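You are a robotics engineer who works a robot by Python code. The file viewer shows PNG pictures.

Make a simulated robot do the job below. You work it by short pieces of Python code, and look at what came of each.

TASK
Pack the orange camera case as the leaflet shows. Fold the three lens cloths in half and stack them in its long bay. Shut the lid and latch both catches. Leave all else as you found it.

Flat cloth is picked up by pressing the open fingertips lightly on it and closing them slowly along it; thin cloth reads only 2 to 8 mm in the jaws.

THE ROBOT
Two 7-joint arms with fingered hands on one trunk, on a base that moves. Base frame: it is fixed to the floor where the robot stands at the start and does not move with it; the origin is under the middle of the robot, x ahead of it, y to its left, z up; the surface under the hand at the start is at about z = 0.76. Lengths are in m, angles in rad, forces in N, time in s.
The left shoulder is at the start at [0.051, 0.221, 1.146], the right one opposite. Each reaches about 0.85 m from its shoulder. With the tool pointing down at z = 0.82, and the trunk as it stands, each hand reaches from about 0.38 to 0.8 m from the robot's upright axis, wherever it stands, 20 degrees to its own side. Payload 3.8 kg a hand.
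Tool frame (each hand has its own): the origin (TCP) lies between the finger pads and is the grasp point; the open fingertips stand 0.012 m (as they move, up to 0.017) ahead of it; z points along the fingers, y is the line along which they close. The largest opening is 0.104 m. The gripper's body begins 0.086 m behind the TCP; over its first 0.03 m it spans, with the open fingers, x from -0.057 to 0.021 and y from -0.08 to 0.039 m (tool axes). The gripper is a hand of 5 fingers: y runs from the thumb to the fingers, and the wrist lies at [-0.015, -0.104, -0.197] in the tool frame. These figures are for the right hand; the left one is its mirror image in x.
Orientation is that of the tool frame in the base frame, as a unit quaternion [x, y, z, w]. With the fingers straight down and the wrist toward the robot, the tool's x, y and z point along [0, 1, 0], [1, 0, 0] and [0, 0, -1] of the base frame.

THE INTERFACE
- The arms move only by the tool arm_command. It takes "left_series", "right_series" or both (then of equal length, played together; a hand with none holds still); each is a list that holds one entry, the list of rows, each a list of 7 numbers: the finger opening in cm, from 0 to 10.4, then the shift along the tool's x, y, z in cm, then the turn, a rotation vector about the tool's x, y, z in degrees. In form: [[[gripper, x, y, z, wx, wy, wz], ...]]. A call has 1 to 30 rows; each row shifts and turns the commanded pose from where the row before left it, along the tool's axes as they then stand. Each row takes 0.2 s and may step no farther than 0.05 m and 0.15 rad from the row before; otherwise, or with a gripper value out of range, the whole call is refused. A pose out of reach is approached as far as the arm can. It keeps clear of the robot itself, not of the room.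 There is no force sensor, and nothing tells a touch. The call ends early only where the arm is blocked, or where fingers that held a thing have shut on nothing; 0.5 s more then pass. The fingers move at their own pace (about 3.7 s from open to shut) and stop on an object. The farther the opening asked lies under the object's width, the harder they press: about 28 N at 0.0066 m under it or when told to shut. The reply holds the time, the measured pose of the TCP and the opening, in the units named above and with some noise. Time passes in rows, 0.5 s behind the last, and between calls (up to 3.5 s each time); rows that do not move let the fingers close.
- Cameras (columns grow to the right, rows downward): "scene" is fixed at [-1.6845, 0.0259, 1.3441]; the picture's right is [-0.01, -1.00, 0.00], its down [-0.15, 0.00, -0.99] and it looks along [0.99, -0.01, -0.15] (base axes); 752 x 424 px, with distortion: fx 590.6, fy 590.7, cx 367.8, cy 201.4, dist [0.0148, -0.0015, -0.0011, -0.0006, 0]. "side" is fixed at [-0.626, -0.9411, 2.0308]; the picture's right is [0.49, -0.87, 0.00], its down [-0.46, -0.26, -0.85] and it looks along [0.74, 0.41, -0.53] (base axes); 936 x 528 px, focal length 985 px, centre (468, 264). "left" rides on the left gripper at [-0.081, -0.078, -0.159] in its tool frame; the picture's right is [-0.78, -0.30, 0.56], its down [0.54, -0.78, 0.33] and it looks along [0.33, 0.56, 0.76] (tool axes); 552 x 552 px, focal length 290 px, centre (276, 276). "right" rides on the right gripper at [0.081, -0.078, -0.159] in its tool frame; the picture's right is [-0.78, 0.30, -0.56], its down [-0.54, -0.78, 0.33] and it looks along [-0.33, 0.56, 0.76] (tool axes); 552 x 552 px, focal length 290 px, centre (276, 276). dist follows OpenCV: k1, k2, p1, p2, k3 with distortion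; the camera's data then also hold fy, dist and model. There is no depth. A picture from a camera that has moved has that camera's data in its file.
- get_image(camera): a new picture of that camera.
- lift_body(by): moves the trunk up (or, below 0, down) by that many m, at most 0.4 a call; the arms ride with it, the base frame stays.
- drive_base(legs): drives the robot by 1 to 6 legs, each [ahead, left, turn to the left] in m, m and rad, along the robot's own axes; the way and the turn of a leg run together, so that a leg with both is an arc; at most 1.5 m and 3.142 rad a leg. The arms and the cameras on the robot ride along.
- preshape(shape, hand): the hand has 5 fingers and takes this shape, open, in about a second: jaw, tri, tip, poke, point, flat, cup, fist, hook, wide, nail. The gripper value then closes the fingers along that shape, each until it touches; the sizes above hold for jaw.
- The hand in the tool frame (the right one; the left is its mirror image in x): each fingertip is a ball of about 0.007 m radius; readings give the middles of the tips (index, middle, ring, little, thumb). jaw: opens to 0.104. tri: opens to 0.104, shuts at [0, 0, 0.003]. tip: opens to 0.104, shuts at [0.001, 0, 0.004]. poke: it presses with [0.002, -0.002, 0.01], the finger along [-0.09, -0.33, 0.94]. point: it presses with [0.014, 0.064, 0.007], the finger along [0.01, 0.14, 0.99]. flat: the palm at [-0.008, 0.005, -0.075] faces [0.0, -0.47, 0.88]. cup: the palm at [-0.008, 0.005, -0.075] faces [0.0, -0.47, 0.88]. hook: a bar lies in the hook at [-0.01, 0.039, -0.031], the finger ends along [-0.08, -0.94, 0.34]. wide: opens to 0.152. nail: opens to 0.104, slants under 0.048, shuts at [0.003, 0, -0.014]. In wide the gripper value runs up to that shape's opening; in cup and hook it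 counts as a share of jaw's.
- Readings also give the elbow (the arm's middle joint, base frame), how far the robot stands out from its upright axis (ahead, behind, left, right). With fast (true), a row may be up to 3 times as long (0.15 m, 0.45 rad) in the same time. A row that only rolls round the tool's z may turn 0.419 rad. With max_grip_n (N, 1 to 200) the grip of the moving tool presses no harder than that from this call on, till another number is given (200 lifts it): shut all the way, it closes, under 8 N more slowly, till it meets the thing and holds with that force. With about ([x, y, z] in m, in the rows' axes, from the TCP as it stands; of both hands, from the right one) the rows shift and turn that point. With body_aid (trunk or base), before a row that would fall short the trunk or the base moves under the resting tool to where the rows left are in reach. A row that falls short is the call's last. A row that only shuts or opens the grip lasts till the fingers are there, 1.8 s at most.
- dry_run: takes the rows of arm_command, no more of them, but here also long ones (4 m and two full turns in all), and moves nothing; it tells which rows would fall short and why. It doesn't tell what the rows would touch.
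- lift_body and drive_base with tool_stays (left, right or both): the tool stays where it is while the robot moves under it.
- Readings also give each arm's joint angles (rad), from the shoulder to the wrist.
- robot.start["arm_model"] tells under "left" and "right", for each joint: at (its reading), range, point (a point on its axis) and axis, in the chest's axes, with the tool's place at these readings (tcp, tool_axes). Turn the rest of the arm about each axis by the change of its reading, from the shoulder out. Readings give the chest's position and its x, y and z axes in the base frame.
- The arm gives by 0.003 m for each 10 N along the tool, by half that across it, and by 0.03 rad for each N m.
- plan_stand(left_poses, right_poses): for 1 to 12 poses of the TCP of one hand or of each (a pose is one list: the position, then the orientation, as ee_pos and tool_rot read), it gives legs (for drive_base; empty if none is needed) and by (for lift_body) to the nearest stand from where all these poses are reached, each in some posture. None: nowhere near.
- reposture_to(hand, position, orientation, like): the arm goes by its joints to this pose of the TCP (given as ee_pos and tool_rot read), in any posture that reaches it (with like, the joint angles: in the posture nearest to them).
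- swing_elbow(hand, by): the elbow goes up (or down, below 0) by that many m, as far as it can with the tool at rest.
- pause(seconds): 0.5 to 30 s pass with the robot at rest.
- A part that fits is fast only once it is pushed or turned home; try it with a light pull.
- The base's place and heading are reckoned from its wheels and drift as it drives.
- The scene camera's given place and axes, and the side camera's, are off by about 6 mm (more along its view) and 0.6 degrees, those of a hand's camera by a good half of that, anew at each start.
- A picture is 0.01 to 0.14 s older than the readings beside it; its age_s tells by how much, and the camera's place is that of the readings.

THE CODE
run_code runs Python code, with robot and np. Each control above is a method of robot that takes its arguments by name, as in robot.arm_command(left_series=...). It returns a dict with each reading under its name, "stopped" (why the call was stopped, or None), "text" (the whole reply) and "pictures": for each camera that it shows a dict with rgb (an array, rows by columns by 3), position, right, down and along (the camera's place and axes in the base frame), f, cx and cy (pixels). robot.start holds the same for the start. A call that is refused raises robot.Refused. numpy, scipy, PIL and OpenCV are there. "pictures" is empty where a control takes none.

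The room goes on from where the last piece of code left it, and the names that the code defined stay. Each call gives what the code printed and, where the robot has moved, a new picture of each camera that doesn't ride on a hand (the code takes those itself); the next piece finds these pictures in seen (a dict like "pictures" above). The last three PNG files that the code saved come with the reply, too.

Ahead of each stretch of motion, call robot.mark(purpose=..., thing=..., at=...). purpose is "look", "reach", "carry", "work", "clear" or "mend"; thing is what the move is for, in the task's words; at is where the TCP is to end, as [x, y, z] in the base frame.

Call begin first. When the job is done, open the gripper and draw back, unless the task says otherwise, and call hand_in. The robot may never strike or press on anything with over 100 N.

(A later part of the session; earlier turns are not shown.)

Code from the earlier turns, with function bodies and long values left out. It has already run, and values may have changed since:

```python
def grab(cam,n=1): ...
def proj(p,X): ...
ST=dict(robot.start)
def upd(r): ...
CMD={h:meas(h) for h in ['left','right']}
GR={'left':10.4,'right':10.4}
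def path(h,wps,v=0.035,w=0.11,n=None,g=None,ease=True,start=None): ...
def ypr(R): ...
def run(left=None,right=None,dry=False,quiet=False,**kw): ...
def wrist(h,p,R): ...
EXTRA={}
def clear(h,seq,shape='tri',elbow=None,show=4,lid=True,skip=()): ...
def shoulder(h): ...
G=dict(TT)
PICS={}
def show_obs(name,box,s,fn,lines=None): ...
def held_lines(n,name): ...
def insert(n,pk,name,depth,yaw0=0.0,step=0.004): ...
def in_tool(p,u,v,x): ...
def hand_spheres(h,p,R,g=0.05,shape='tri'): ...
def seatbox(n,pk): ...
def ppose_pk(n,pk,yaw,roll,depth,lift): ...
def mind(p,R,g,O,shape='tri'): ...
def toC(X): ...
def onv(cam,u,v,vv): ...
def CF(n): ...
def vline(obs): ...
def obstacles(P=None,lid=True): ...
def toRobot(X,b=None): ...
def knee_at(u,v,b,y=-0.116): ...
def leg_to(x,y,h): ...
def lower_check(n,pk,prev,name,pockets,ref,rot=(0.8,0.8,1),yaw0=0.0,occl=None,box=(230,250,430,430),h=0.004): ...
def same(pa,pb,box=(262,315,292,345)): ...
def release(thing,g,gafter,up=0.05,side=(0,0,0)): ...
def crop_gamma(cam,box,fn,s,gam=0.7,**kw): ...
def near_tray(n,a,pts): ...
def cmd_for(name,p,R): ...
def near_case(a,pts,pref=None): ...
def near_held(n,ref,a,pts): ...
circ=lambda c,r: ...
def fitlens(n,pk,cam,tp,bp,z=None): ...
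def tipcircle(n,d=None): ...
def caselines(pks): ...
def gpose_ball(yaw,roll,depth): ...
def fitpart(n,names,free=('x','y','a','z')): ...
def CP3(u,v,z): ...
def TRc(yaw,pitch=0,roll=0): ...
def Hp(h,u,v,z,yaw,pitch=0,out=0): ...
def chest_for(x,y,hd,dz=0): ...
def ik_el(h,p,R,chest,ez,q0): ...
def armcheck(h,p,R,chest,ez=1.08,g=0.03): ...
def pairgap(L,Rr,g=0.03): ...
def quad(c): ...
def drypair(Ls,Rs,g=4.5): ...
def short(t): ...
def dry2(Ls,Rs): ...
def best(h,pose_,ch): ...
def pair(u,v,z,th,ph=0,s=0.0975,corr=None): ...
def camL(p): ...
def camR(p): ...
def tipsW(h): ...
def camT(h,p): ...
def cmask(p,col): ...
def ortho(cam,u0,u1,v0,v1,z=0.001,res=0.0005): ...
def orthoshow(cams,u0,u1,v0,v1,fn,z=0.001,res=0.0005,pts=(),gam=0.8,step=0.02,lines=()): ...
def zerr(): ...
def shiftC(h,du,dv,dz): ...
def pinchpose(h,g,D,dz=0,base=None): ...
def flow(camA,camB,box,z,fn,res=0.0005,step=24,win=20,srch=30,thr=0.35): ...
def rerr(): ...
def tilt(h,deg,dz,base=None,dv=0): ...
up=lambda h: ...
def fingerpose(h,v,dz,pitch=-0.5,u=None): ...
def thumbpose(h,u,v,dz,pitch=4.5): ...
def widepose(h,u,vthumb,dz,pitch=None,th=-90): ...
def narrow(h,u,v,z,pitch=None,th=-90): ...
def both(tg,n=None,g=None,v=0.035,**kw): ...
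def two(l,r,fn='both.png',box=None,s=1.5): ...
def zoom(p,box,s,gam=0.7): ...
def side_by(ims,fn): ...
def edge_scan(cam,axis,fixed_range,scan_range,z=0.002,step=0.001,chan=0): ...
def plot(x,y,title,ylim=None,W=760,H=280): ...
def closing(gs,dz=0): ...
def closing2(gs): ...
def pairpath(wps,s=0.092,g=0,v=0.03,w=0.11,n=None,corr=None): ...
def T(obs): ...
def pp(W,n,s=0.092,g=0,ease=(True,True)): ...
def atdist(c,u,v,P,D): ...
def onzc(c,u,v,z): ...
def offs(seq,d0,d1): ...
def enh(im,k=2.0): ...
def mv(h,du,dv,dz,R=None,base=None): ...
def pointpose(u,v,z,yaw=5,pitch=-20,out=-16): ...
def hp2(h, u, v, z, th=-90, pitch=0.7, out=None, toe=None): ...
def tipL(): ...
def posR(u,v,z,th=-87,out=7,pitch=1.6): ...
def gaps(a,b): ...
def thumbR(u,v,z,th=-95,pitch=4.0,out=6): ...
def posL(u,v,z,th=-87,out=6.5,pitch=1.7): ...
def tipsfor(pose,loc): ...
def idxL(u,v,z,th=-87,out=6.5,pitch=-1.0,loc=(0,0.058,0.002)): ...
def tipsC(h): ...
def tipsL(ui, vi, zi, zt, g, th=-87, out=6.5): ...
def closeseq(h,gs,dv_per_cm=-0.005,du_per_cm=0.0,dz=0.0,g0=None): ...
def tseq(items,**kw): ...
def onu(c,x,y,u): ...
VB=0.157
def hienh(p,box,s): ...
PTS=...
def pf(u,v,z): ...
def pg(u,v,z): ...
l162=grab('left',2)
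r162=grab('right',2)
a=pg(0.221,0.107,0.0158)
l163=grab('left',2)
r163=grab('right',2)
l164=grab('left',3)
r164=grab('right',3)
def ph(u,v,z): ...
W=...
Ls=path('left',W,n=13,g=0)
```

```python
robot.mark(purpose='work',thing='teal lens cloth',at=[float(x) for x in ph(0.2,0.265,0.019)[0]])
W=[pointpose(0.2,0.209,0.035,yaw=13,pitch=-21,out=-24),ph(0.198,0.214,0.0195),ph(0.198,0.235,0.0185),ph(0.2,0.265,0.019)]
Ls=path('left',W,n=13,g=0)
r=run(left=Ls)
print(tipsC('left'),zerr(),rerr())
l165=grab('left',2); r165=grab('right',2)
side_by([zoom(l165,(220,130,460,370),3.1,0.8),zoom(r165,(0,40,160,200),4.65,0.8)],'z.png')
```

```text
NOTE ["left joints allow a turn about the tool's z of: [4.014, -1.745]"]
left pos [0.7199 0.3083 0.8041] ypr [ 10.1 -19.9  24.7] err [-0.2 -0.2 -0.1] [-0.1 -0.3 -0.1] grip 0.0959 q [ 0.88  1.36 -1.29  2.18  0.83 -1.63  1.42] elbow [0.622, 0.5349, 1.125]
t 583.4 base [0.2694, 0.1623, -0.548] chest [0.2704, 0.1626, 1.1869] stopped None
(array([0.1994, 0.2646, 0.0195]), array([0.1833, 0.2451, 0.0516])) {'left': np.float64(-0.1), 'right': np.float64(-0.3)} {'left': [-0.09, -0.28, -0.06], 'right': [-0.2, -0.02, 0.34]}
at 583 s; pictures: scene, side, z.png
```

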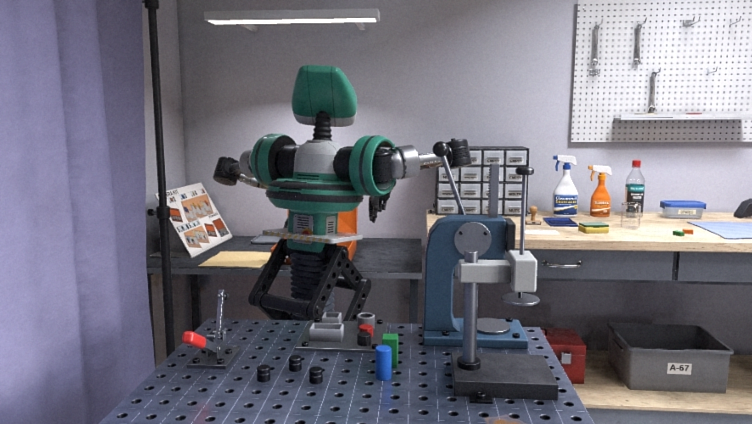

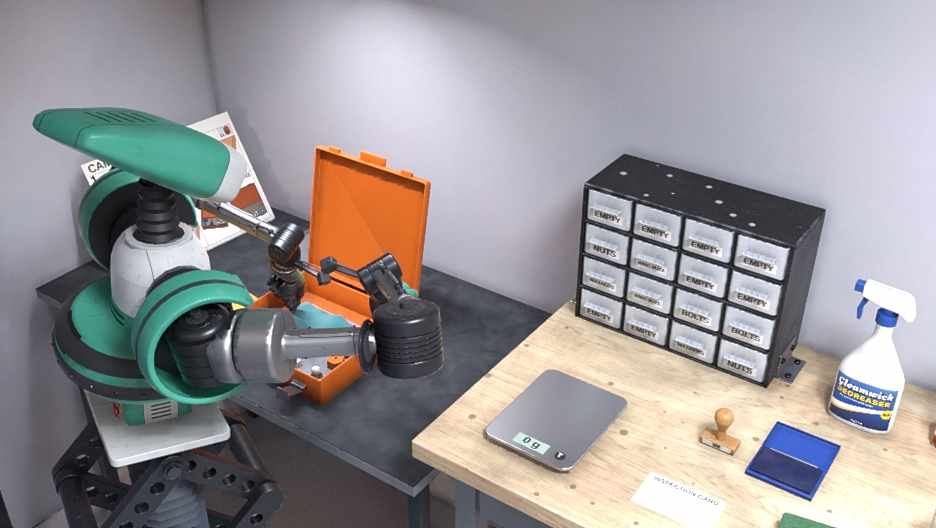

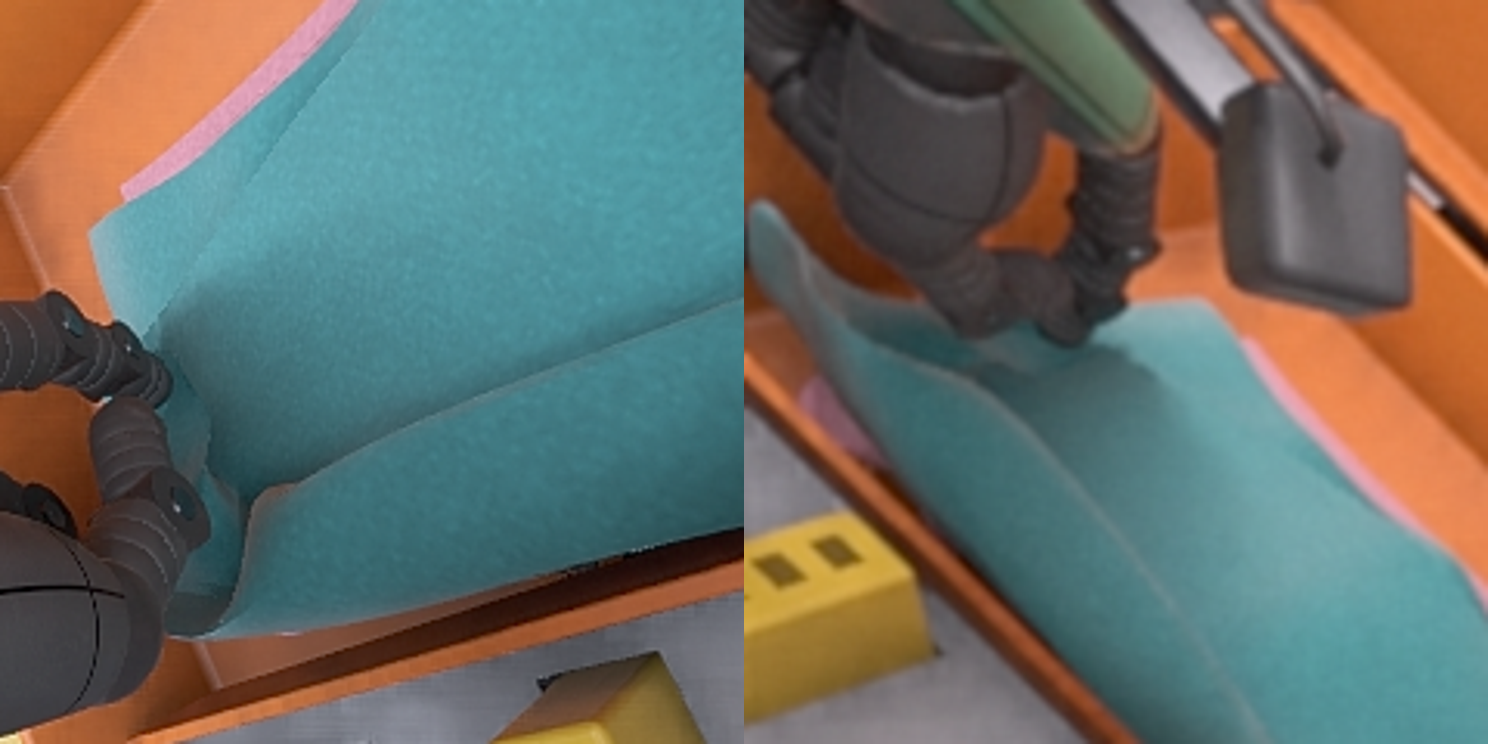

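```python
W=[ph(0.2,0.266,0.035),pointpose(0.2,0.262,0.085,yaw=10,pitch=-18,out=-18)]
Ls=path('left',W,n=5,g=0)
r=run(left=Ls)
l166=grab('left',3); r166=grab('right',3)
side_by([zoom(l166,(240,170,480,410),3.1,0.8),zoom(r166,(0,40,160,200),4.65,0.8)],'z.png')
orthoshow([camT('left',l166),camT('right',r166)],0.10,0.30,-0.01,0.32,'ortho.png',z=0.012,res=0.00045)
```

```text
NOTE ["left joints allow a turn about the tool's z of: [4.189, -1.745]"]
left pos [0.7182 0.3122 0.8666] ypr [  4.1 -18.2  18. ] err [-0.7  0.1 -0.2] [0.2 0.  0.1] grip 0.0959 q [ 0.93  1.57 -1.2   2.37  0.93 -1.54  1.35] elbow [0.5941, 0.567, 1.1729]
t 584.9 base [0.2694, 0.1623, -0.548] chest [0.2704, 0.1626, 1.1869] stopped None
at 585 s; pictures: scene, side, z.png, ortho.png
```

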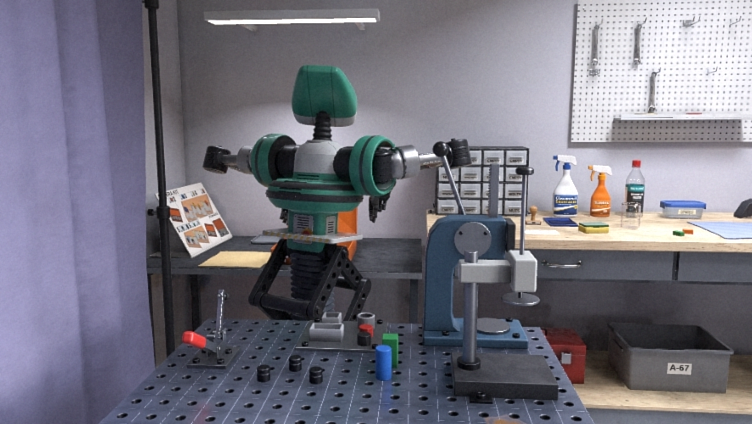

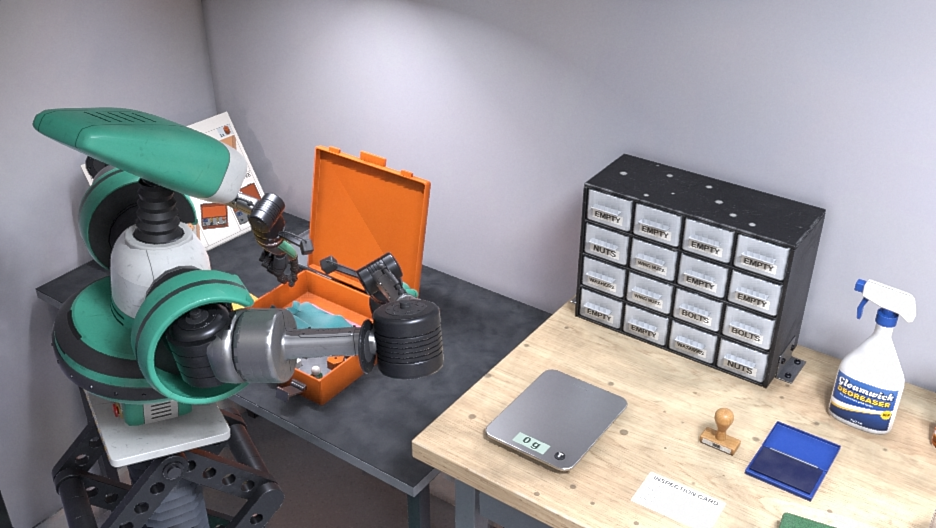

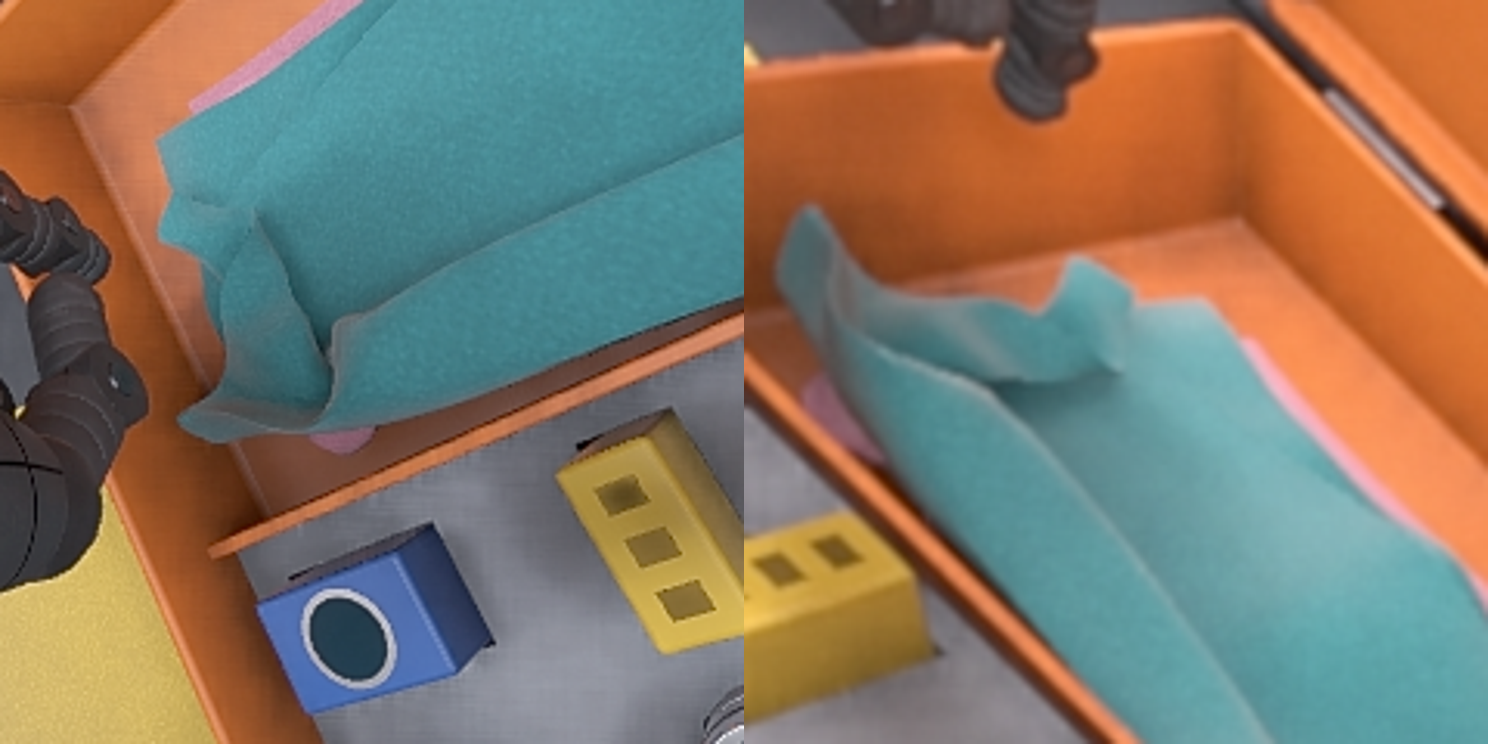

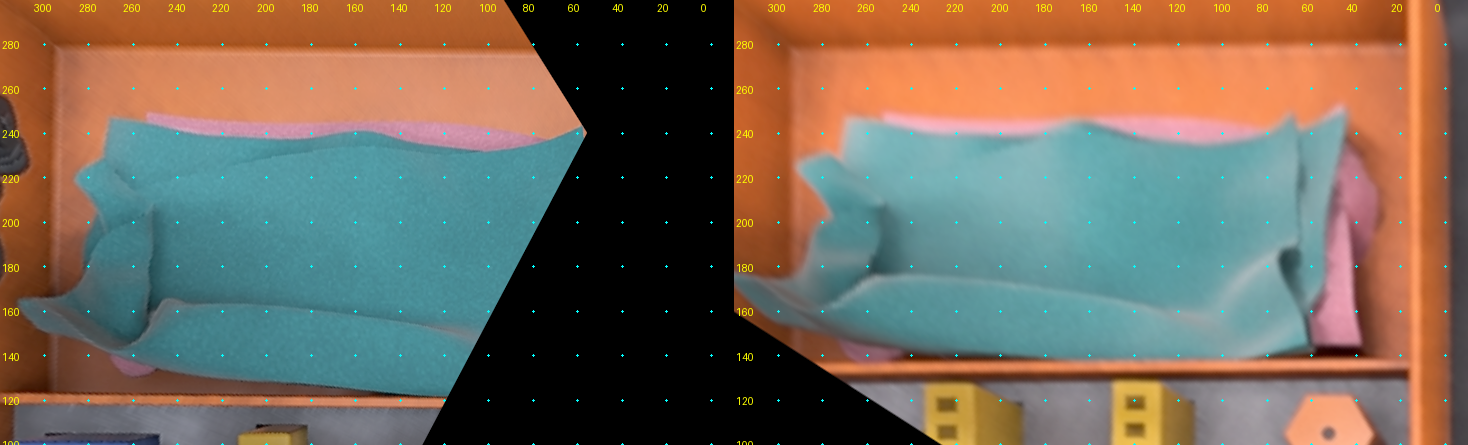

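```python
import inspect
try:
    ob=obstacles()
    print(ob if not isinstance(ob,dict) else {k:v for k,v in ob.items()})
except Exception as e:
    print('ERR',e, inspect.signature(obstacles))
print(EXTRA)
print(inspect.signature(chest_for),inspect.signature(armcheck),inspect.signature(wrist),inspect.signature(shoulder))
print([k for k in PICS.keys()][:200])
Sd=grab('side',2); Sc=grab('scene',2)
side_by([zoom(Sd,(20,90,330,340),2.6),zoom(Sc,(130,160,310,305),4.48)],'z.png')
```

```text
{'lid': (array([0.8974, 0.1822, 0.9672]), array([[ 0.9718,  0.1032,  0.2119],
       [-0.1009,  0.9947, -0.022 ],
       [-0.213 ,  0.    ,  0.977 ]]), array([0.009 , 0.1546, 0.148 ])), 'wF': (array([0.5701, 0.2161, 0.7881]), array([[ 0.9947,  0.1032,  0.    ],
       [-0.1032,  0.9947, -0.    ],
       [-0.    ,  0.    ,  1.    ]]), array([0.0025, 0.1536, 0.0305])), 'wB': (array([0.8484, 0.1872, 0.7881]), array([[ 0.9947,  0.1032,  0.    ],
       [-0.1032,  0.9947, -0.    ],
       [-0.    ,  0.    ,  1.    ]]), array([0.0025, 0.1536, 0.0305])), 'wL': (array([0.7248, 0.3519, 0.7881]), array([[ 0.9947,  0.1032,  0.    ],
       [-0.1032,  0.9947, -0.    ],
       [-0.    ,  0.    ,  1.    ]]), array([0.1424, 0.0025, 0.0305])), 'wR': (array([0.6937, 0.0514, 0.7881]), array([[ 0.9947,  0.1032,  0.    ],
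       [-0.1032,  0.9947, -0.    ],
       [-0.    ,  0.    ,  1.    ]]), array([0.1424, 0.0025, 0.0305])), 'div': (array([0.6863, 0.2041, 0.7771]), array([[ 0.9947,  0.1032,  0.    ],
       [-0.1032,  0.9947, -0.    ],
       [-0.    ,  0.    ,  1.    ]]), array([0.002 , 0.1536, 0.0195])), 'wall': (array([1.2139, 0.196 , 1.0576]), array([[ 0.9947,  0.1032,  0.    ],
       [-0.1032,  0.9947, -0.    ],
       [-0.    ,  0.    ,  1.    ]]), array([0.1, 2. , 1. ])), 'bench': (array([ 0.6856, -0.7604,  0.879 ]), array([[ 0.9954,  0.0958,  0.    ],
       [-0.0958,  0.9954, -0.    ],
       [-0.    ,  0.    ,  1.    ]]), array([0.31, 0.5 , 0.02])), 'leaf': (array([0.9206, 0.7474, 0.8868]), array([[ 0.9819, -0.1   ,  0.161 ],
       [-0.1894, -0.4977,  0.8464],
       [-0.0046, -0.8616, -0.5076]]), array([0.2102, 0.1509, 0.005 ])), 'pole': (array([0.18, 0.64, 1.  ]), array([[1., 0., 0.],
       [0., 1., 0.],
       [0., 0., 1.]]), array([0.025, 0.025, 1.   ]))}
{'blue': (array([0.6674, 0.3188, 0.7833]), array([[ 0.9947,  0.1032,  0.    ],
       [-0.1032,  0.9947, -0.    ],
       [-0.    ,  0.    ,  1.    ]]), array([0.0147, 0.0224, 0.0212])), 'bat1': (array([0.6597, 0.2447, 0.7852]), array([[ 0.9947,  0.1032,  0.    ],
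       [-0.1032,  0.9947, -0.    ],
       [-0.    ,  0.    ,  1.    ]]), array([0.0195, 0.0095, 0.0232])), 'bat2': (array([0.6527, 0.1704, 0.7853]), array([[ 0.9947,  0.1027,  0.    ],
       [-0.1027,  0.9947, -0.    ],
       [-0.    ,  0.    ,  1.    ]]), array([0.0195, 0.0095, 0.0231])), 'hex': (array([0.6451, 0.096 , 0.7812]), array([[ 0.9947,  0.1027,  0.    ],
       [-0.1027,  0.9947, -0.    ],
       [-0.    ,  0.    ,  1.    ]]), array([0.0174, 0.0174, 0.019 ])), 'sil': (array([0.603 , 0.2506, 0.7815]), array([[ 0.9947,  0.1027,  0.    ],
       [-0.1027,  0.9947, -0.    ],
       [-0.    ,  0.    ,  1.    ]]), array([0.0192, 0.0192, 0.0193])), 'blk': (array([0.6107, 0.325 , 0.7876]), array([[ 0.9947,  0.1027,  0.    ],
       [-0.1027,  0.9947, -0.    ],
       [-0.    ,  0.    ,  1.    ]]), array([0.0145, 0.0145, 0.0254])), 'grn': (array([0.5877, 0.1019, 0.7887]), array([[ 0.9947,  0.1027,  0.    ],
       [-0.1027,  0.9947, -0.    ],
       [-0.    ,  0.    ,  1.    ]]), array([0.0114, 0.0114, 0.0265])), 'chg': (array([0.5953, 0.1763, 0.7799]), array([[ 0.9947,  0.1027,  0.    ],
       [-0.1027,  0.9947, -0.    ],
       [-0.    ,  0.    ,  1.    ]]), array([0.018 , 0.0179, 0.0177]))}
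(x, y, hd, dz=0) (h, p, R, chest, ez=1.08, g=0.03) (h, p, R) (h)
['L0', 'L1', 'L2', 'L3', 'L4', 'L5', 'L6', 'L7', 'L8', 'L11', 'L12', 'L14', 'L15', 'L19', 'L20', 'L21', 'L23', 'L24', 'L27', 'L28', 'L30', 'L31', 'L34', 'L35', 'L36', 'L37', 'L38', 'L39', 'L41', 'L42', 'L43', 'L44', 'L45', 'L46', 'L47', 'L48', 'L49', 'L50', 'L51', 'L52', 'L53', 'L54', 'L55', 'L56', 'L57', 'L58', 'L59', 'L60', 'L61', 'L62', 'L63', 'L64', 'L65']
at 585 s; pictures: z.png
```

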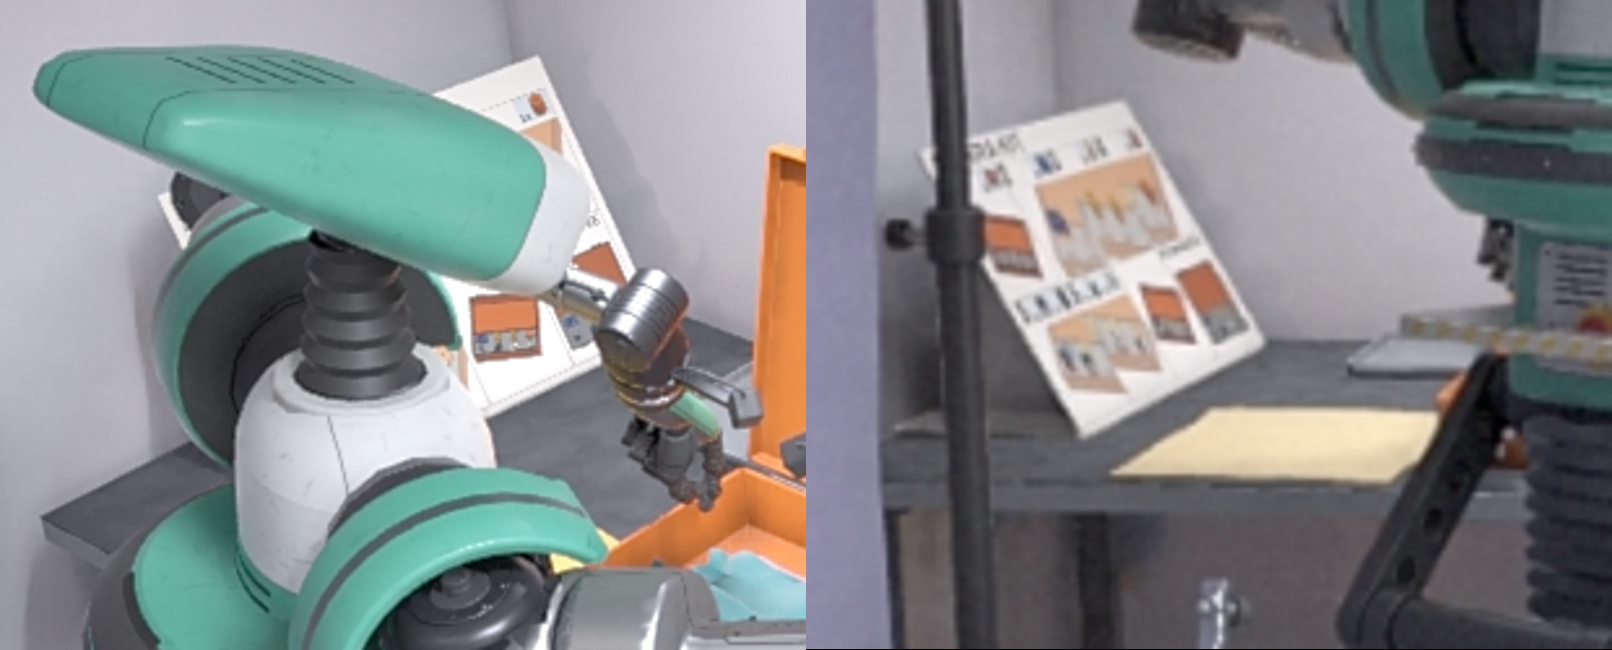

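```python
PL=hp2('left',0.072,0.559,0.011,th=0,pitch=1.7,out=10)
PR=hp2('right',0.072,0.366,0.011,th=0,pitch=0.8,out=1)
print(np.round(ypr(PL[1]),1),np.round(ypr(PR[1]),1))
print(gaps([(PL[0],PL[1],6.5)],[(PR[0],PR[1],6.5)]))
clear('right',[(PR[0],PR[1],6.5),(PR[0],PR[1],0)],shape='tip'); clear('left',[(PL[0],PL[1],6.5)],shape='tip')
for x,y,hd in [(0.2695,0.1623,-10),(0.2695,0.1623,-3),(0.2695,0.1623,5),(0.2695,0.1623,12),(0.25,0.16,5)]:
    ch=chest_for(x,y,hd,0)
    print((x,y,hd))
    for nm,h,P in [('pinchL','left',PL),('pinchR','right',PR),('bayL','left',pair(0.14,VB,0.06,0,9,s=0.093)[0]),('bayR','right',pair(0.14,VB,0.06,0,9,s=0.093)[1]),('backL','left',pair(0.287,VB,0.152,0,28,s=0.093)[0]),('backR','right',pair(0.287,VB,0.152,0,28,s=0.093)[1])]:
        print('   ',nm,armcheck(h,P[0],P[1],ch))
```

```text
[-11.9   1.7 -10. ] [2.1 0.8 1. ]
[0.021]
clear: [('wL', np.float64(0.009), 'little', 0), ('div', np.float64(0.026), 'little', 0), ('blue', np.float64(0.03), 'little', 0), ('wF', np.float64(0.035), 'thumb', 0)]
clear: [('leaf', np.float64(0.058), 'little', 0), ('wF', np.float64(0.218), 'cam', 0), ('wL', np.float64(0.218), 'cam', 0), ('div', np.float64(0.235), 'finger', 0)]
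(0.2695, 0.1623, -10)
    pinchL {'err': np.float64(0.0), 'd': np.float64(0.428), 'q': array([ 1.94,  2.09, -2.25,  1.82,  1.85, -0.56, -0.52]), 'ez': np.float64(1.1), 'clr': (np.float64(0.033), 'pole', 'fore'), 'tor': np.float64(0.44)}
    pinchR {'err': np.float64(0.0285), 'd': np.float64(0.532), 'q': array([ 0.94, -0.36, -1.57,  1.29,  0.15, -1.4 ,  1.44]), 'ez': np.float64(0.96), 'clr': (np.float64(0.009), 'wL', 'little'), 'tor': np.float64(0.18)}
    bayL {'err': np.float64(0.0), 'd': np.float64(0.279), 'q': array([ 0.4 ,  1.39, -0.81,  2.41,  0.29, -0.91,  1.33]), 'ez': np.float64(1.08), 'clr': (np.float64(0.011), 'blue', 'thumb'), 'tor': np.float64(0.29)}
    bayR {'err': np.float64(0.0), 'd': np.float64(0.35), 'q': array([ 1.49,  0.56, -1.85,  2.14,  0.36, -1.27,  1.69]), 'ez': np.float64(1.08), 'clr': (np.float64(0.011), 'div', 'thumb'), 'tor': np.float64(0.24)}
    backL {'err': np.float64(0.0), 'd': np.float64(0.348), 'q': array([ 1.02,  1.25, -1.16,  2.15,  0.2 , -0.81,  1.34]), 'ez': np.float64(1.08), 'clr': (np.float64(-0.003), 'lid', 'finger'), 'tor': np.float64(0.39)}
    backR {'err': np.float64(0.0), 'd': np.float64(0.415), 'q': array([ 1.47,  0.52, -1.63,  1.88,  0.18, -1.13,  1.49]), 'ez': np.float64(1.08), 'clr': (np.float64(-0.003), 'lid', 'finger'), 'tor': np.float64(0.33)}
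(0.2695, 0.1623, -3)
    pinchL {'err': np.float64(0.0), 'd': np.float64(0.436), 'q': array([ 1.76,  1.81, -2.17,  1.78,  1.99, -0.44, -0.53]), 'ez': np.float64(1.13), 'clr': (np.float64(0.047), 'pole', 'fore'), 'tor': np.float64(0.46)}
    pinchR {'err': np.float64(0.0079), 'd': np.float64(0.542), 'q': array([ 1.03, -0.36, -1.57,  1.23,  0.23, -1.49,  1.52]), 'ez': np.float64(0.98), 'clr': (np.float64(0.009), 'wL', 'little'), 'tor': np.float64(0.2)}
    bayL {'err': np.float64(0.0), 'd': np.float64(0.301), 'q': array([ 1.09,  1.25, -1.47,  2.33,  0.34, -0.91,  1.33]), 'ez': np.float64(1.08), 'clr': (np.float64(0.011), 'blue', 'thumb'), 'tor': np.float64(0.29)}
    bayR {'err': np.float64(0.0), 'd': np.float64(0.327), 'q': array([ 1.47,  0.7 , -1.84,  2.23,  0.32, -1.32,  1.73]), 'ez': np.float64(1.08), 'clr': (np.float64(0.011), 'div', 'thumb'), 'tor': np.float64(0.24)}
    backL {'err': np.float64(0.0), 'd': np.float64(0.374), 'q': array([ 1.27,  1.07, -1.4 ,  2.05,  0.23, -0.79,  1.33]), 'ez': np.float64(1.08), 'clr': (np.float64(-0.003), 'lid', 'finger'), 'tor': np.float64(0.39)}
    backR {'err': np.float64(0.0), 'd': np.float64(0.389), 'q': array([ 1.44,  0.68, -1.6 ,  1.99,  0.16, -1.19,  1.52]), 'ez': np.float64(1.08), 'clr': (np.float64(-0.003), 'lid', 'finger'), 'tor': np.float64(0.33)}
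(0.2695, 0.1623, 5)
    pinchL {'err': np.float64(0.0), 'd': np.float64(0.45), 'q': array([-0.15,  1.54, -0.23,  1.72,  1.96, -0.44, -0.46]), 'ez': np.float64(1.12), 'clr': (np.float64(0.044), 'pole', 'fore'), 'tor': np.float64(0.47)}
    pinchR {'err': np.float64(0.0), 'd': np.float64(0.532), 'q': array([ 1.46, -0.32, -1.91,  1.29,  0.74, -1.4 ,  1.9 ]), 'ez': np.float64(1.07), 'clr': (np.float64(0.009), 'wL', 'little'), 'tor': np.float64(0.25)}
    bayL {'err': np.float64(0.0), 'd': np.float64(0.329), 'q': array([ 1.33,  1.05, -1.67,  2.22,  0.4 , -0.89,  1.31]), 'ez': np.float64(1.08), 'clr': (np.float64(0.011), 'blue', 'thumb'), 'tor': np.float64(0.29)}
    bayR {'err': np.float64(0.0), 'd': np.float64(0.3), 'q': array([ 1.42,  0.88, -1.83,  2.33,  0.27, -1.38,  1.78]), 'ez': np.float64(1.08), 'clr': (np.float64(0.011), 'div', 'thumb'), 'tor': np.float64(0.24)}
    backL {'err': np.float64(0.0), 'd': np.float64(0.404), 'q': array([ 1.39,  0.86, -1.51,  1.92,  0.27, -0.75,  1.3 ]), 'ez': np.float64(1.08), 'clr': (np.float64(-0.003), 'lid', 'finger'), 'tor': np.float64(0.39)}
    backR {'err': np.float64(0.0), 'd': np.float64(0.359), 'q': array([ 1.39,  0.88, -1.56,  2.11,  0.13, -1.24,  1.55]), 'ez': np.float64(1.08), 'clr': (np.float64(-0.003), 'lid', 'finger'), 'tor': np.float64(0.33)}
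(0.2695, 0.1623, 12)
    pinchL {'err': np.float64(0.0), 'd': np.float64(0.467), 'q': array([ 0.72,  1.34, -0.98,  1.64,  1.75, -0.59, -0.36]), 'ez': np.float64(1.08), 'clr': (np.float64(0.023), 'pole', 'fore'), 'tor': np.float64(0.46)}
    pinchR {'err': np.float64(0.0), 'd': np.float64(0.513), 'q': array([ 1.42, -0.16, -1.84,  1.4 ,  0.67, -1.49,  1.93]), 'ez': np.float64(1.06), 'clr': (np.float64(0.009), 'wL', 'little'), 'tor': np.float64(0.27)}
    bayL {'err': np.float64(0.0), 'd': np.float64(0.354), 'q': array([ 1.41,  0.88, -1.73,  2.13,  0.46, -0.86,  1.27]), 'ez': np.float64(1.08), 'clr': (np.float64(0.011), 'blue', 'thumb'), 'tor': np.float64(0.29)}
    bayR {'err': np.float64(0.0), 'd': np.float64(0.276), 'q': array([ 1.36,  1.04, -1.8 ,  2.42,  0.22, -1.42,  1.81]), 'ez': np.float64(1.08), 'clr': (np.float64(0.011), 'div', 'thumb'), 'tor': np.float64(0.24)}
    backL {'err': np.float64(0.0), 'd': np.float64(0.431), 'q': array([ 1.44,  0.68, -1.56,  1.81,  0.31, -0.71,  1.26]), 'ez': np.float64(1.08), 'clr': (np.float64(-0.003), 'lid', 'finger'), 'tor': np.float64(0.39)}
    backR {'err': np.float64(0.0), 'd': np.float64(0.333), 'q': array([ 1.29,  1.06, -1.48,  2.21,  0.1 , -1.28,  1.56]), 'ez': np.float64(1.08), 'clr': (np.float64(-0.003), 'lid', 'finger'), 'tor': np.float64(0.33)}
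(0.25, 0.16, 5)
    pinchL {'err': np.float64(0.0), 'd': np.float64(0.464), 'q': array([ 0.19,  1.44, -0.48,  1.65,  1.85, -0.53, -0.41]), 'ez': np.float64(1.1), 'clr': (np.float64(0.03), 'pole', 'fore'), 'tor': np.float64(0.46)}
    pinchR {'err': np.float64(0.0), 'd': np.float64(0.542), 'q': array([ 1.48, -0.33, -1.93,  1.22,  0.77, -1.35,  1.86]), 'ez': np.float64(1.08), 'clr': (np.float64(0.009), 'wL', 'little'), 'tor': np.float64(0.26)}
    bayL {'err': np.float64(0.0), 'd': np.float64(0.346), 'q': array([ 1.34,  1.02, -1.66,  2.16,  0.45, -0.86,  1.27]), 'ez': np.float64(1.08), 'clr': (np.float64(0.011), 'blue', 'thumb'), 'tor': np.float64(0.31)}
    bayR {'err': np.float64(0.0), 'd': np.float64(0.316), 'q': array([ 1.43,  0.86, -1.81,  2.27,  0.3 , -1.34,  1.74]), 'ez': np.float64(1.08), 'clr': (np.float64(0.011), 'div', 'thumb'), 'tor': np.float64(0.25)}
    backL {'err': np.float64(0.0), 'd': np.float64(0.423), 'q': array([ 1.4 ,  0.82, -1.51,  1.84,  0.3 , -0.71,  1.27]), 'ez': np.float64(1.08), 'clr': (np.float64(-0.003), 'lid', 'finger'), 'tor': np.float64(0.41)}
    backR {'err': np.float64(0.0), 'd': np.float64(0.377), 'q': array([ 1.4 ,  0.85, -1.55,  2.04,  0.15, -1.2 ,  1.53]), 'ez': np.float64(1.08), 'clr': (np.float64(-0.003), 'lid', 'finger'), 'tor': np.float64(0.35)}
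at 585 s; pictures: none, as the robot has not moved
```

```python
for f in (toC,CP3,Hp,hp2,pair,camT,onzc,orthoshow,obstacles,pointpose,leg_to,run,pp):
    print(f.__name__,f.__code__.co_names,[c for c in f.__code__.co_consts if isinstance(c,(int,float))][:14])
print(TRc)
```

```text
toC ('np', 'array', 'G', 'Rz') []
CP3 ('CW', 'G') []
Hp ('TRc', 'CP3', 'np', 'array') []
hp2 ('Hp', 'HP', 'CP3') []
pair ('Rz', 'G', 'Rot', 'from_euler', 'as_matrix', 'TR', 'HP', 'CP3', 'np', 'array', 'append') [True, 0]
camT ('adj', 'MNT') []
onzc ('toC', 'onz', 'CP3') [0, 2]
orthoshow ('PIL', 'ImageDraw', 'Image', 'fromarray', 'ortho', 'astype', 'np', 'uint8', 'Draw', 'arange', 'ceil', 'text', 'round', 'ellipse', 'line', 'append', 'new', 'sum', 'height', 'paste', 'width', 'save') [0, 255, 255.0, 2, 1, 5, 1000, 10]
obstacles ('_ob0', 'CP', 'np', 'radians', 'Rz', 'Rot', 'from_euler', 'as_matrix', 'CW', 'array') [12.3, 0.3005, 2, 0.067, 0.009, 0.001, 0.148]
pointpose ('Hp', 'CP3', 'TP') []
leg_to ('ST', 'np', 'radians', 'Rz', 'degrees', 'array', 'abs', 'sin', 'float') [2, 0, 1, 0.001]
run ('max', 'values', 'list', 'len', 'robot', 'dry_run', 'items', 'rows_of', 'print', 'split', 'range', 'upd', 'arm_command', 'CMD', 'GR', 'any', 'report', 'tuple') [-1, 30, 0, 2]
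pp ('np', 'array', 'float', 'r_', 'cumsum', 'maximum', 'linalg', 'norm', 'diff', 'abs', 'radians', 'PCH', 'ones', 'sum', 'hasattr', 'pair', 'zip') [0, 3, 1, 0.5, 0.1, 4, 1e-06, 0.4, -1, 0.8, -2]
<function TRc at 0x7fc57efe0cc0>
at 585 s; pictures: none, as the robot has not moved
```

```python
print(G)
def rotz_about(p,deg,c):
    a=np.radians(deg); R=np.array([[np.cos(a),-np.sin(a),0],[np.sin(a),np.cos(a),0],[0,0,1]])
    c=np.array([c[0],c[1],0]); return R@(np.array(p)-c)+c, R
B=ST['robot x, y, heading']; dturn=5-np.degrees(B[2]); print(dturn)
# pre-turn poses
preL=hp2('left',0.195,0.235,0.15,th=-22,pitch=0,out=6)
preR=hp2('right',0.115,-0.01,0.15,th=-20,pitch=0,out=4)
for a in (0,12,24,dturn):
    out=[]
    for h,P in (('left',preL),('right',preR)):
        p,R=rotz_about(P[0],a,B); out.append((p,R@P[1],6.5))
    print(round(a),[np.round(toC(o[0]),3) for o in out],[np.round(ypr(o[1]),0) for o in out])
    clear('left',[out[0]],shape='tip',show=2); clear('right',[out[1]],shape='tip',show=2)
ch=chest_for(B[0],B[1],5,0)
for ez in (1.1,1.2,1.28):
    print(ez,armcheck('left',out[0][0],out[0][1],ch,ez=ez),armcheck('left',PL[0],PL[1],ch,ez=ez))
Ls=path('left',[preL],n=8,g=0); Rs=path('right',[preR],n=8,g=6.5)
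print(gaps(Ls,Rs)); print(dry2(Ls,Rs))
```

```text
{'zf': np.float64(0.7595842350706582), 'blue_x': np.float64(0.9959994230228212), 'blue_y': np.float64(0.3948258584425793), 'blue_a': np.float64(-18.28832899753849), 'blue_l': np.float64(0.0293735491617731), 'blue_w': np.float64(0.044749396438878646), 'blue_h': np.float64(0.04234076804978294), 'bat1_x': np.float64(0.9760653220173292), 'bat1_y': np.float64(0.4944273958064008), 'bat1_a': np.float64(-11.876334748372813), 'bat2_x': np.float64(0.9650344250212499), 'bat2_y': np.float64(0.3490630692945515), 'bat2_a': np.float64(-6.053392123991144), 'bat_l': np.float64(0.0390575210917532), 'bat_w': np.float64(0.018909214292883704), 'bat_h': np.float64(0.04612363426536221), 'chg_x': np.float64(0.8614116282126945), 'chg_y': np.float64(0.4675031061911814), 'chg_a': np.float64(-19.056127762490142), 'chg_l': np.float64(0.03604411298904389), 'chg_w': np.float64(0.0357542054391918), 'chg_h': np.float64(0.03531977092883078), 'hex_x': np.float64(0.986129418934566), 'hex_y': np.float64(0.2948525002547785), 'hex_a': np.float64(-38.011518071974386), 'hex_r': np.float64(0.01872106470333619), 'hex_h': np.float64(0.03805400486244328), 'sil_x': np.float64(1.059652425637323), 'sil_y': np.float64(0.39546771526339053), 'sil_r': np.float64(0.020679118403988245), 'sil_h': np.float64(0.038557988486377315), 'blk_x': np.float64(1.036901215700285), 'blk_y': np.float64(0.4656792184427838), 'blk_r': np.float64(0.015552216876385602), 'blk_h': np.float64(0.05070376562727537), 'grn_x': np.float64(0.9772562012205191), 'grn_y': np.float64(0.45639030068718633), 'grn_r': np.float64(0.012218085241156104), 'grn_h': np.float64(0.03192303148908871), 'ball_h': np.float64(0.04366898394250188), 'cx': np.float64(0.5517922443570199), 'cy': np.float64(0.06324117097394111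), 'ca': np.float64(-5.891882744573747), 'zt': np.float64(0.7582727876190545), 'D': np.float64(0.2858082660351783), 'W': np.float64(0.30740608458069085), 'H': np.float64(0.061019075523305974), 't': np.float64(0.004950607608587536), 'fl': np.float64(0.003933008944349179), 'fo': np.float64(0.026279777196567298), 'du': np.float64(0.11810682146776152), 'dh': np.float64(0.03826510449471721), 'r1': np.float64(0.08940302717033669), 'r0': np.float64(0.031715359856910756), 'c0': np.float64(0.042168156356811856), 'cs': np.float64(0.07473612037861392), 'bl': np.float64(0.04744738128551823), 'bw': np.float64(0.03235237235540781), 'al': np.float64(0.04140801365163992), 'aw': np.float64(0.021526863481520195), 'ql': np.float64(0.03865772185312669), 'qw': np.float64(0.03867966731476072), 'hr': np.float64(0.019941399143245612), 'sr': np.float64(0.022022062289007972), 'kr': np.float64(0.017043769623504377), 'gr': np.float64(0.013348965986279831)}
36.39808717316912
0 [array([0.195, 0.235, 0.15 ]), array([ 0.115, -0.01 ,  0.15 ])] [array([-34.,  -0.,  -6.]), array([-18.,   0.,   4.])]
clear: [('lid', np.float64(0.068), 'finger', 0), ('wL', np.float64(0.092), 'thumb', 0)]
clear: [('wR', np.float64(0.079), 'thumb', 0), ('grn', np.float64(0.094), 'thumb', 0)]
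12 [array([0.15 , 0.332, 0.15 ]), array([0.123, 0.076, 0.15 ])] [array([-22.,  -0.,  -6.]), array([-6., -0.,  4.])]
clear: [('wL', np.float64(0.08), 'finger', 0), ('div', np.float64(0.107), 'thumb', 0)]
clear: [('grn', np.float64(0.094), 'thumb', 0), ('bat2', np.float64(0.094), 'thumb', 0)]
24 [array([0.086, 0.418, 0.15 ]), array([0.112, 0.162, 0.15 ])] [array([-10.,   0.,  -6.]), array([6., 0., 4.])]
clear: [('wL', np.float64(0.127), 'finger', 0), ('wF', np.float64(0.141), 'thumb', 0)]
clear: [('bat2', np.float64(0.093), 'thumb', 0), ('bat1', np.float64(0.093), 'thumb', 0)]
36 [array([0.002, 0.491, 0.15 ]), array([0.083, 0.246, 0.15 ])] [array([ 3.,  0., -6.]), array([19., -0.,  4.])]
clear: [('wF', np.float64(0.194), 'thumb', 0), ('wL', np.float64(0.194), 'thumb', 0)]
clear: [('wL', np.float64(0.086), 'finger', 0), ('blk', np.float64(0.087), 'thumb', 0)]
1.1 {'err': np.float64(0.0), 'd': np.float64(0.282), 'q': array([ 2.04,  2.05, -1.98,  2.4 ,  1.24, -0.96,  0.41]), 'ez': np.float64(1.1), 'clr': (np.float64(-0.067), 'pole', 'fore'), 'tor': np.float64(0.37)} {'err': np.float64(0.0), 'd': np.float64(0.45), 'q': array([-0.06,  1.55, -0.33,  1.72,  1.98, -0.43, -0.47]), 'ez': np.float64(1.12), 'clr': (np.float64(0.045), 'pole', 'fore'), 'tor': np.float64(0.47)}
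1.2 {'err': np.float64(0.0), 'd': np.float64(0.282), 'q': array([ 1.22,  2.02, -1.34,  2.4 ,  1.32, -0.64,  0.54]), 'ez': np.float64(1.2), 'clr': (np.float64(-0.061), 'pole', 'fore'), 'tor': np.float64(0.37)} {'err': np.float64(0.0), 'd': np.float64(0.45), 'q': array([ 2.04,  1.56, -2.46,  1.72,  2.04, -0.41, -0.5 ]), 'ez': np.float64(1.13), 'clr': (np.float64(0.05), 'pole', 'fore'), 'tor': np.float64(0.47)}
1.28 {'err': np.float64(0.0), 'd': np.float64(0.282), 'q': array([ 0.65,  2.16, -0.92,  2.4 ,  1.35, -0.37,  0.68]), 'ez': np.float64(1.28), 'clr': (np.float64(-0.029), 'pole', 'fore'), 'tor': np.float64(0.37)} {'err': np.float64(0.0), 'd': np.float64(0.45), 'q': array([ 2.11,  1.56, -2.53,  1.72,  2.04, -0.4 , -0.5 ]), 'ez': np.float64(1.13), 'clr': (np.float64(0.05), 'pole', 'fore'), 'tor': np.float64(0.47)}
[0.162, 0.145, 0.126, 0.111, 0.099, 0.091, 0.086, 0.084]
every row is in reach
at 585 s; pictures: scene, side
```

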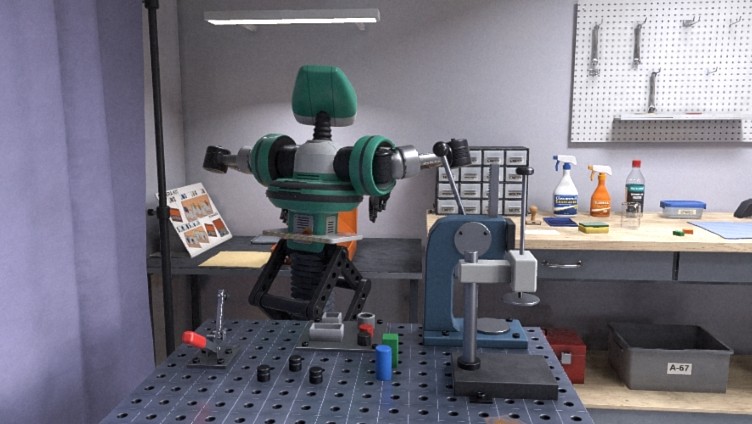

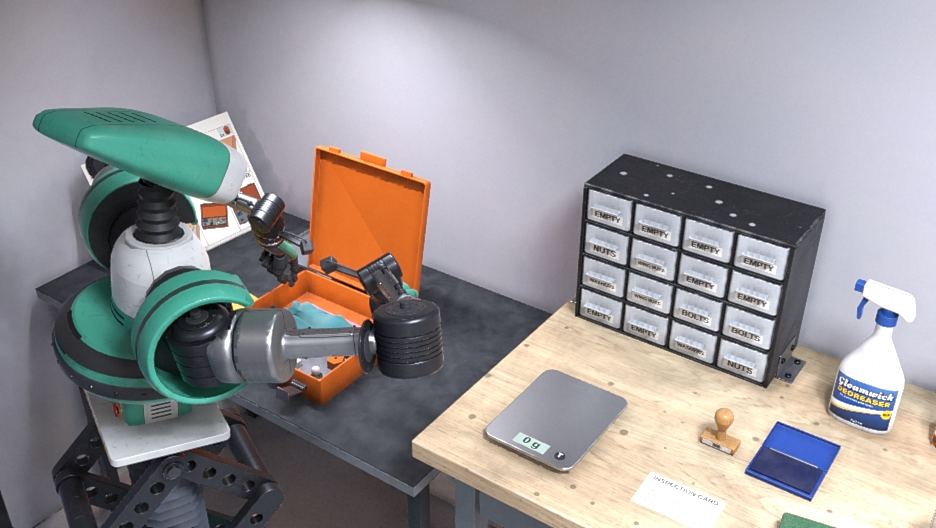

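```python
from PIL import Image, ImageDraw
hits=[]
for k in PICS:
    try:
        c=CF(k)
    except Exception as e:
        continue
    n=0
    for z in (0.1,0.3,0.5,0.8,1.1):
        P=np.array([0.18,0.64,z])
        d=P-np.array(c['position'])
        if d@np.array(c['along'])>0.05:
            x,y=proj(c,P)[:2]
            if 0<x<552 and 0<y<552: n+=1
    if n: hits.append((k,n,np.round(c['position'],2).tolist()))
print(hits)
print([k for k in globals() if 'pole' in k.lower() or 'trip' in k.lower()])
```

```text
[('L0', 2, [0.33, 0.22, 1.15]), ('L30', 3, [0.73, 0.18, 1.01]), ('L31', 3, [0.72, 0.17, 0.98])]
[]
at 585 s; pictures: none, as the robot has not moved
```

```python
ims=[]
for k in ('L0','L30','L31'):
    c=CF(k); im=Image.fromarray(np.array(PICS[k]['rgb'] if isinstance(PICS[k],dict) else c['rgb'])); d=ImageDraw.Draw(im)
    for z in np.arange(0,1.5,0.05):
        P=np.array([0.18,0.64,z])
        if (P-np.array(c['position']))@np.array(c['along'])>0.05:
            x,y=proj(c,P)[:2]; d.ellipse([x-2,y-2,x+2,y+2],fill=(255,0,0))
    ims.append(im)
side_by(ims,'z.png')
```

```text
at 585 s; pictures: z.png
```

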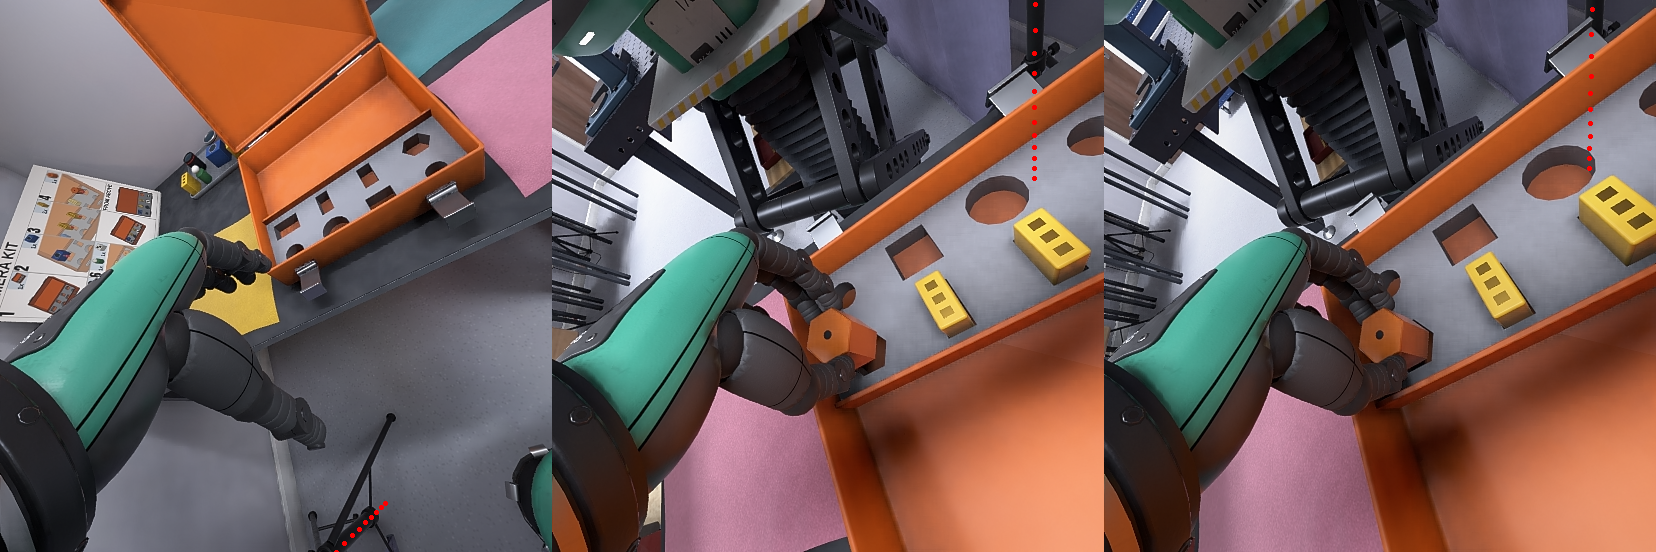

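```python
robot.mark(purpose='reach',thing='yellow lens cloth',at=[float(x) for x in PL[0]])
preL=hp2('left',0.19,0.305,0.15,th=0,pitch=-3,out=7)
preR=hp2('right',0.165,0.085,0.16,th=0,pitch=0,out=4)
Ls=path('left',[preL],n=7,g=0); Rs=path('right',[preR],n=7,g=6.5)
print(gaps(Ls,Rs)); d=dry2(Ls,Rs); print(d)
ch=chest_for(B[0],B[1],5,0)
print(armcheck('left',preL[0],preL[1],ch,ez=1.2),armcheck('right',preR[0],preR[1],ch,ez=1.2))
if 'every row' in d:
    r=run(left=Ls,right=Rs)
    r=robot.preshape(shape='tip',hand='left'); upd(r); GR['left']=9.6
    print(r['stopped'],ST['left_grip_width'])
    print(leg_to(B[0],B[1],5))
```

```text
[0.157, 0.139, 0.114, 0.092, 0.072, 0.058, 0.052]
every row is in reach
{'err': np.float64(0.0002), 'd': np.float64(0.39), 'q': array([ 1.82,  1.02, -1.81,  1.98,  1.21, -0.9 ,  0.86]), 'ez': np.float64(1.16), 'clr': (np.float64(0.075), 'lid', 'finger'), 'tor': np.float64(0.39)} {'err': np.float64(0.0), 'd': np.float64(0.322), 'q': array([ 2.  ,  0.77, -1.95,  2.25,  0.94, -1.25,  1.72]), 'ez': np.float64(1.2), 'clr': (np.float64(0.104), 'lid', 'finger'), 'tor': np.float64(0.29)}
NOTE ["left joints allow a turn about the tool's z of: [0.175, -2.094]", "right joints allow a turn about the tool's z of: [1.222, -2.094]"]
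left pos [0.7725 0.3473 0.9076] ypr [-11.7  -3.   -7. ] err [ 0.4  0.2 -0.7] [ 0.  -0.  -0.2] grip 0.0959 q [ 1.03  2.09 -1.38  2.37  1.03 -0.61  1.05] elbow [0.4791, 0.608, 1.2601]
right pos [0.7245 0.1311 0.9189] ypr [2.  0.2 4.1] err [-0.1  0.2  0.6] [-0.2  0.1  0.1] grip 0.07 q [ 1.72  0.   -1.8   1.67  0.96 -1.04  1.35] elbow [0.453, -0.175, 1.1901]
t 586.8 base [0.2694, 0.1623, -0.548] chest [0.2702, 0.1627, 1.1874] stopped None
None 0.0915
[0.0, 0.0, 0.6352664625997165]
at 588 s; pictures: scene, side
```

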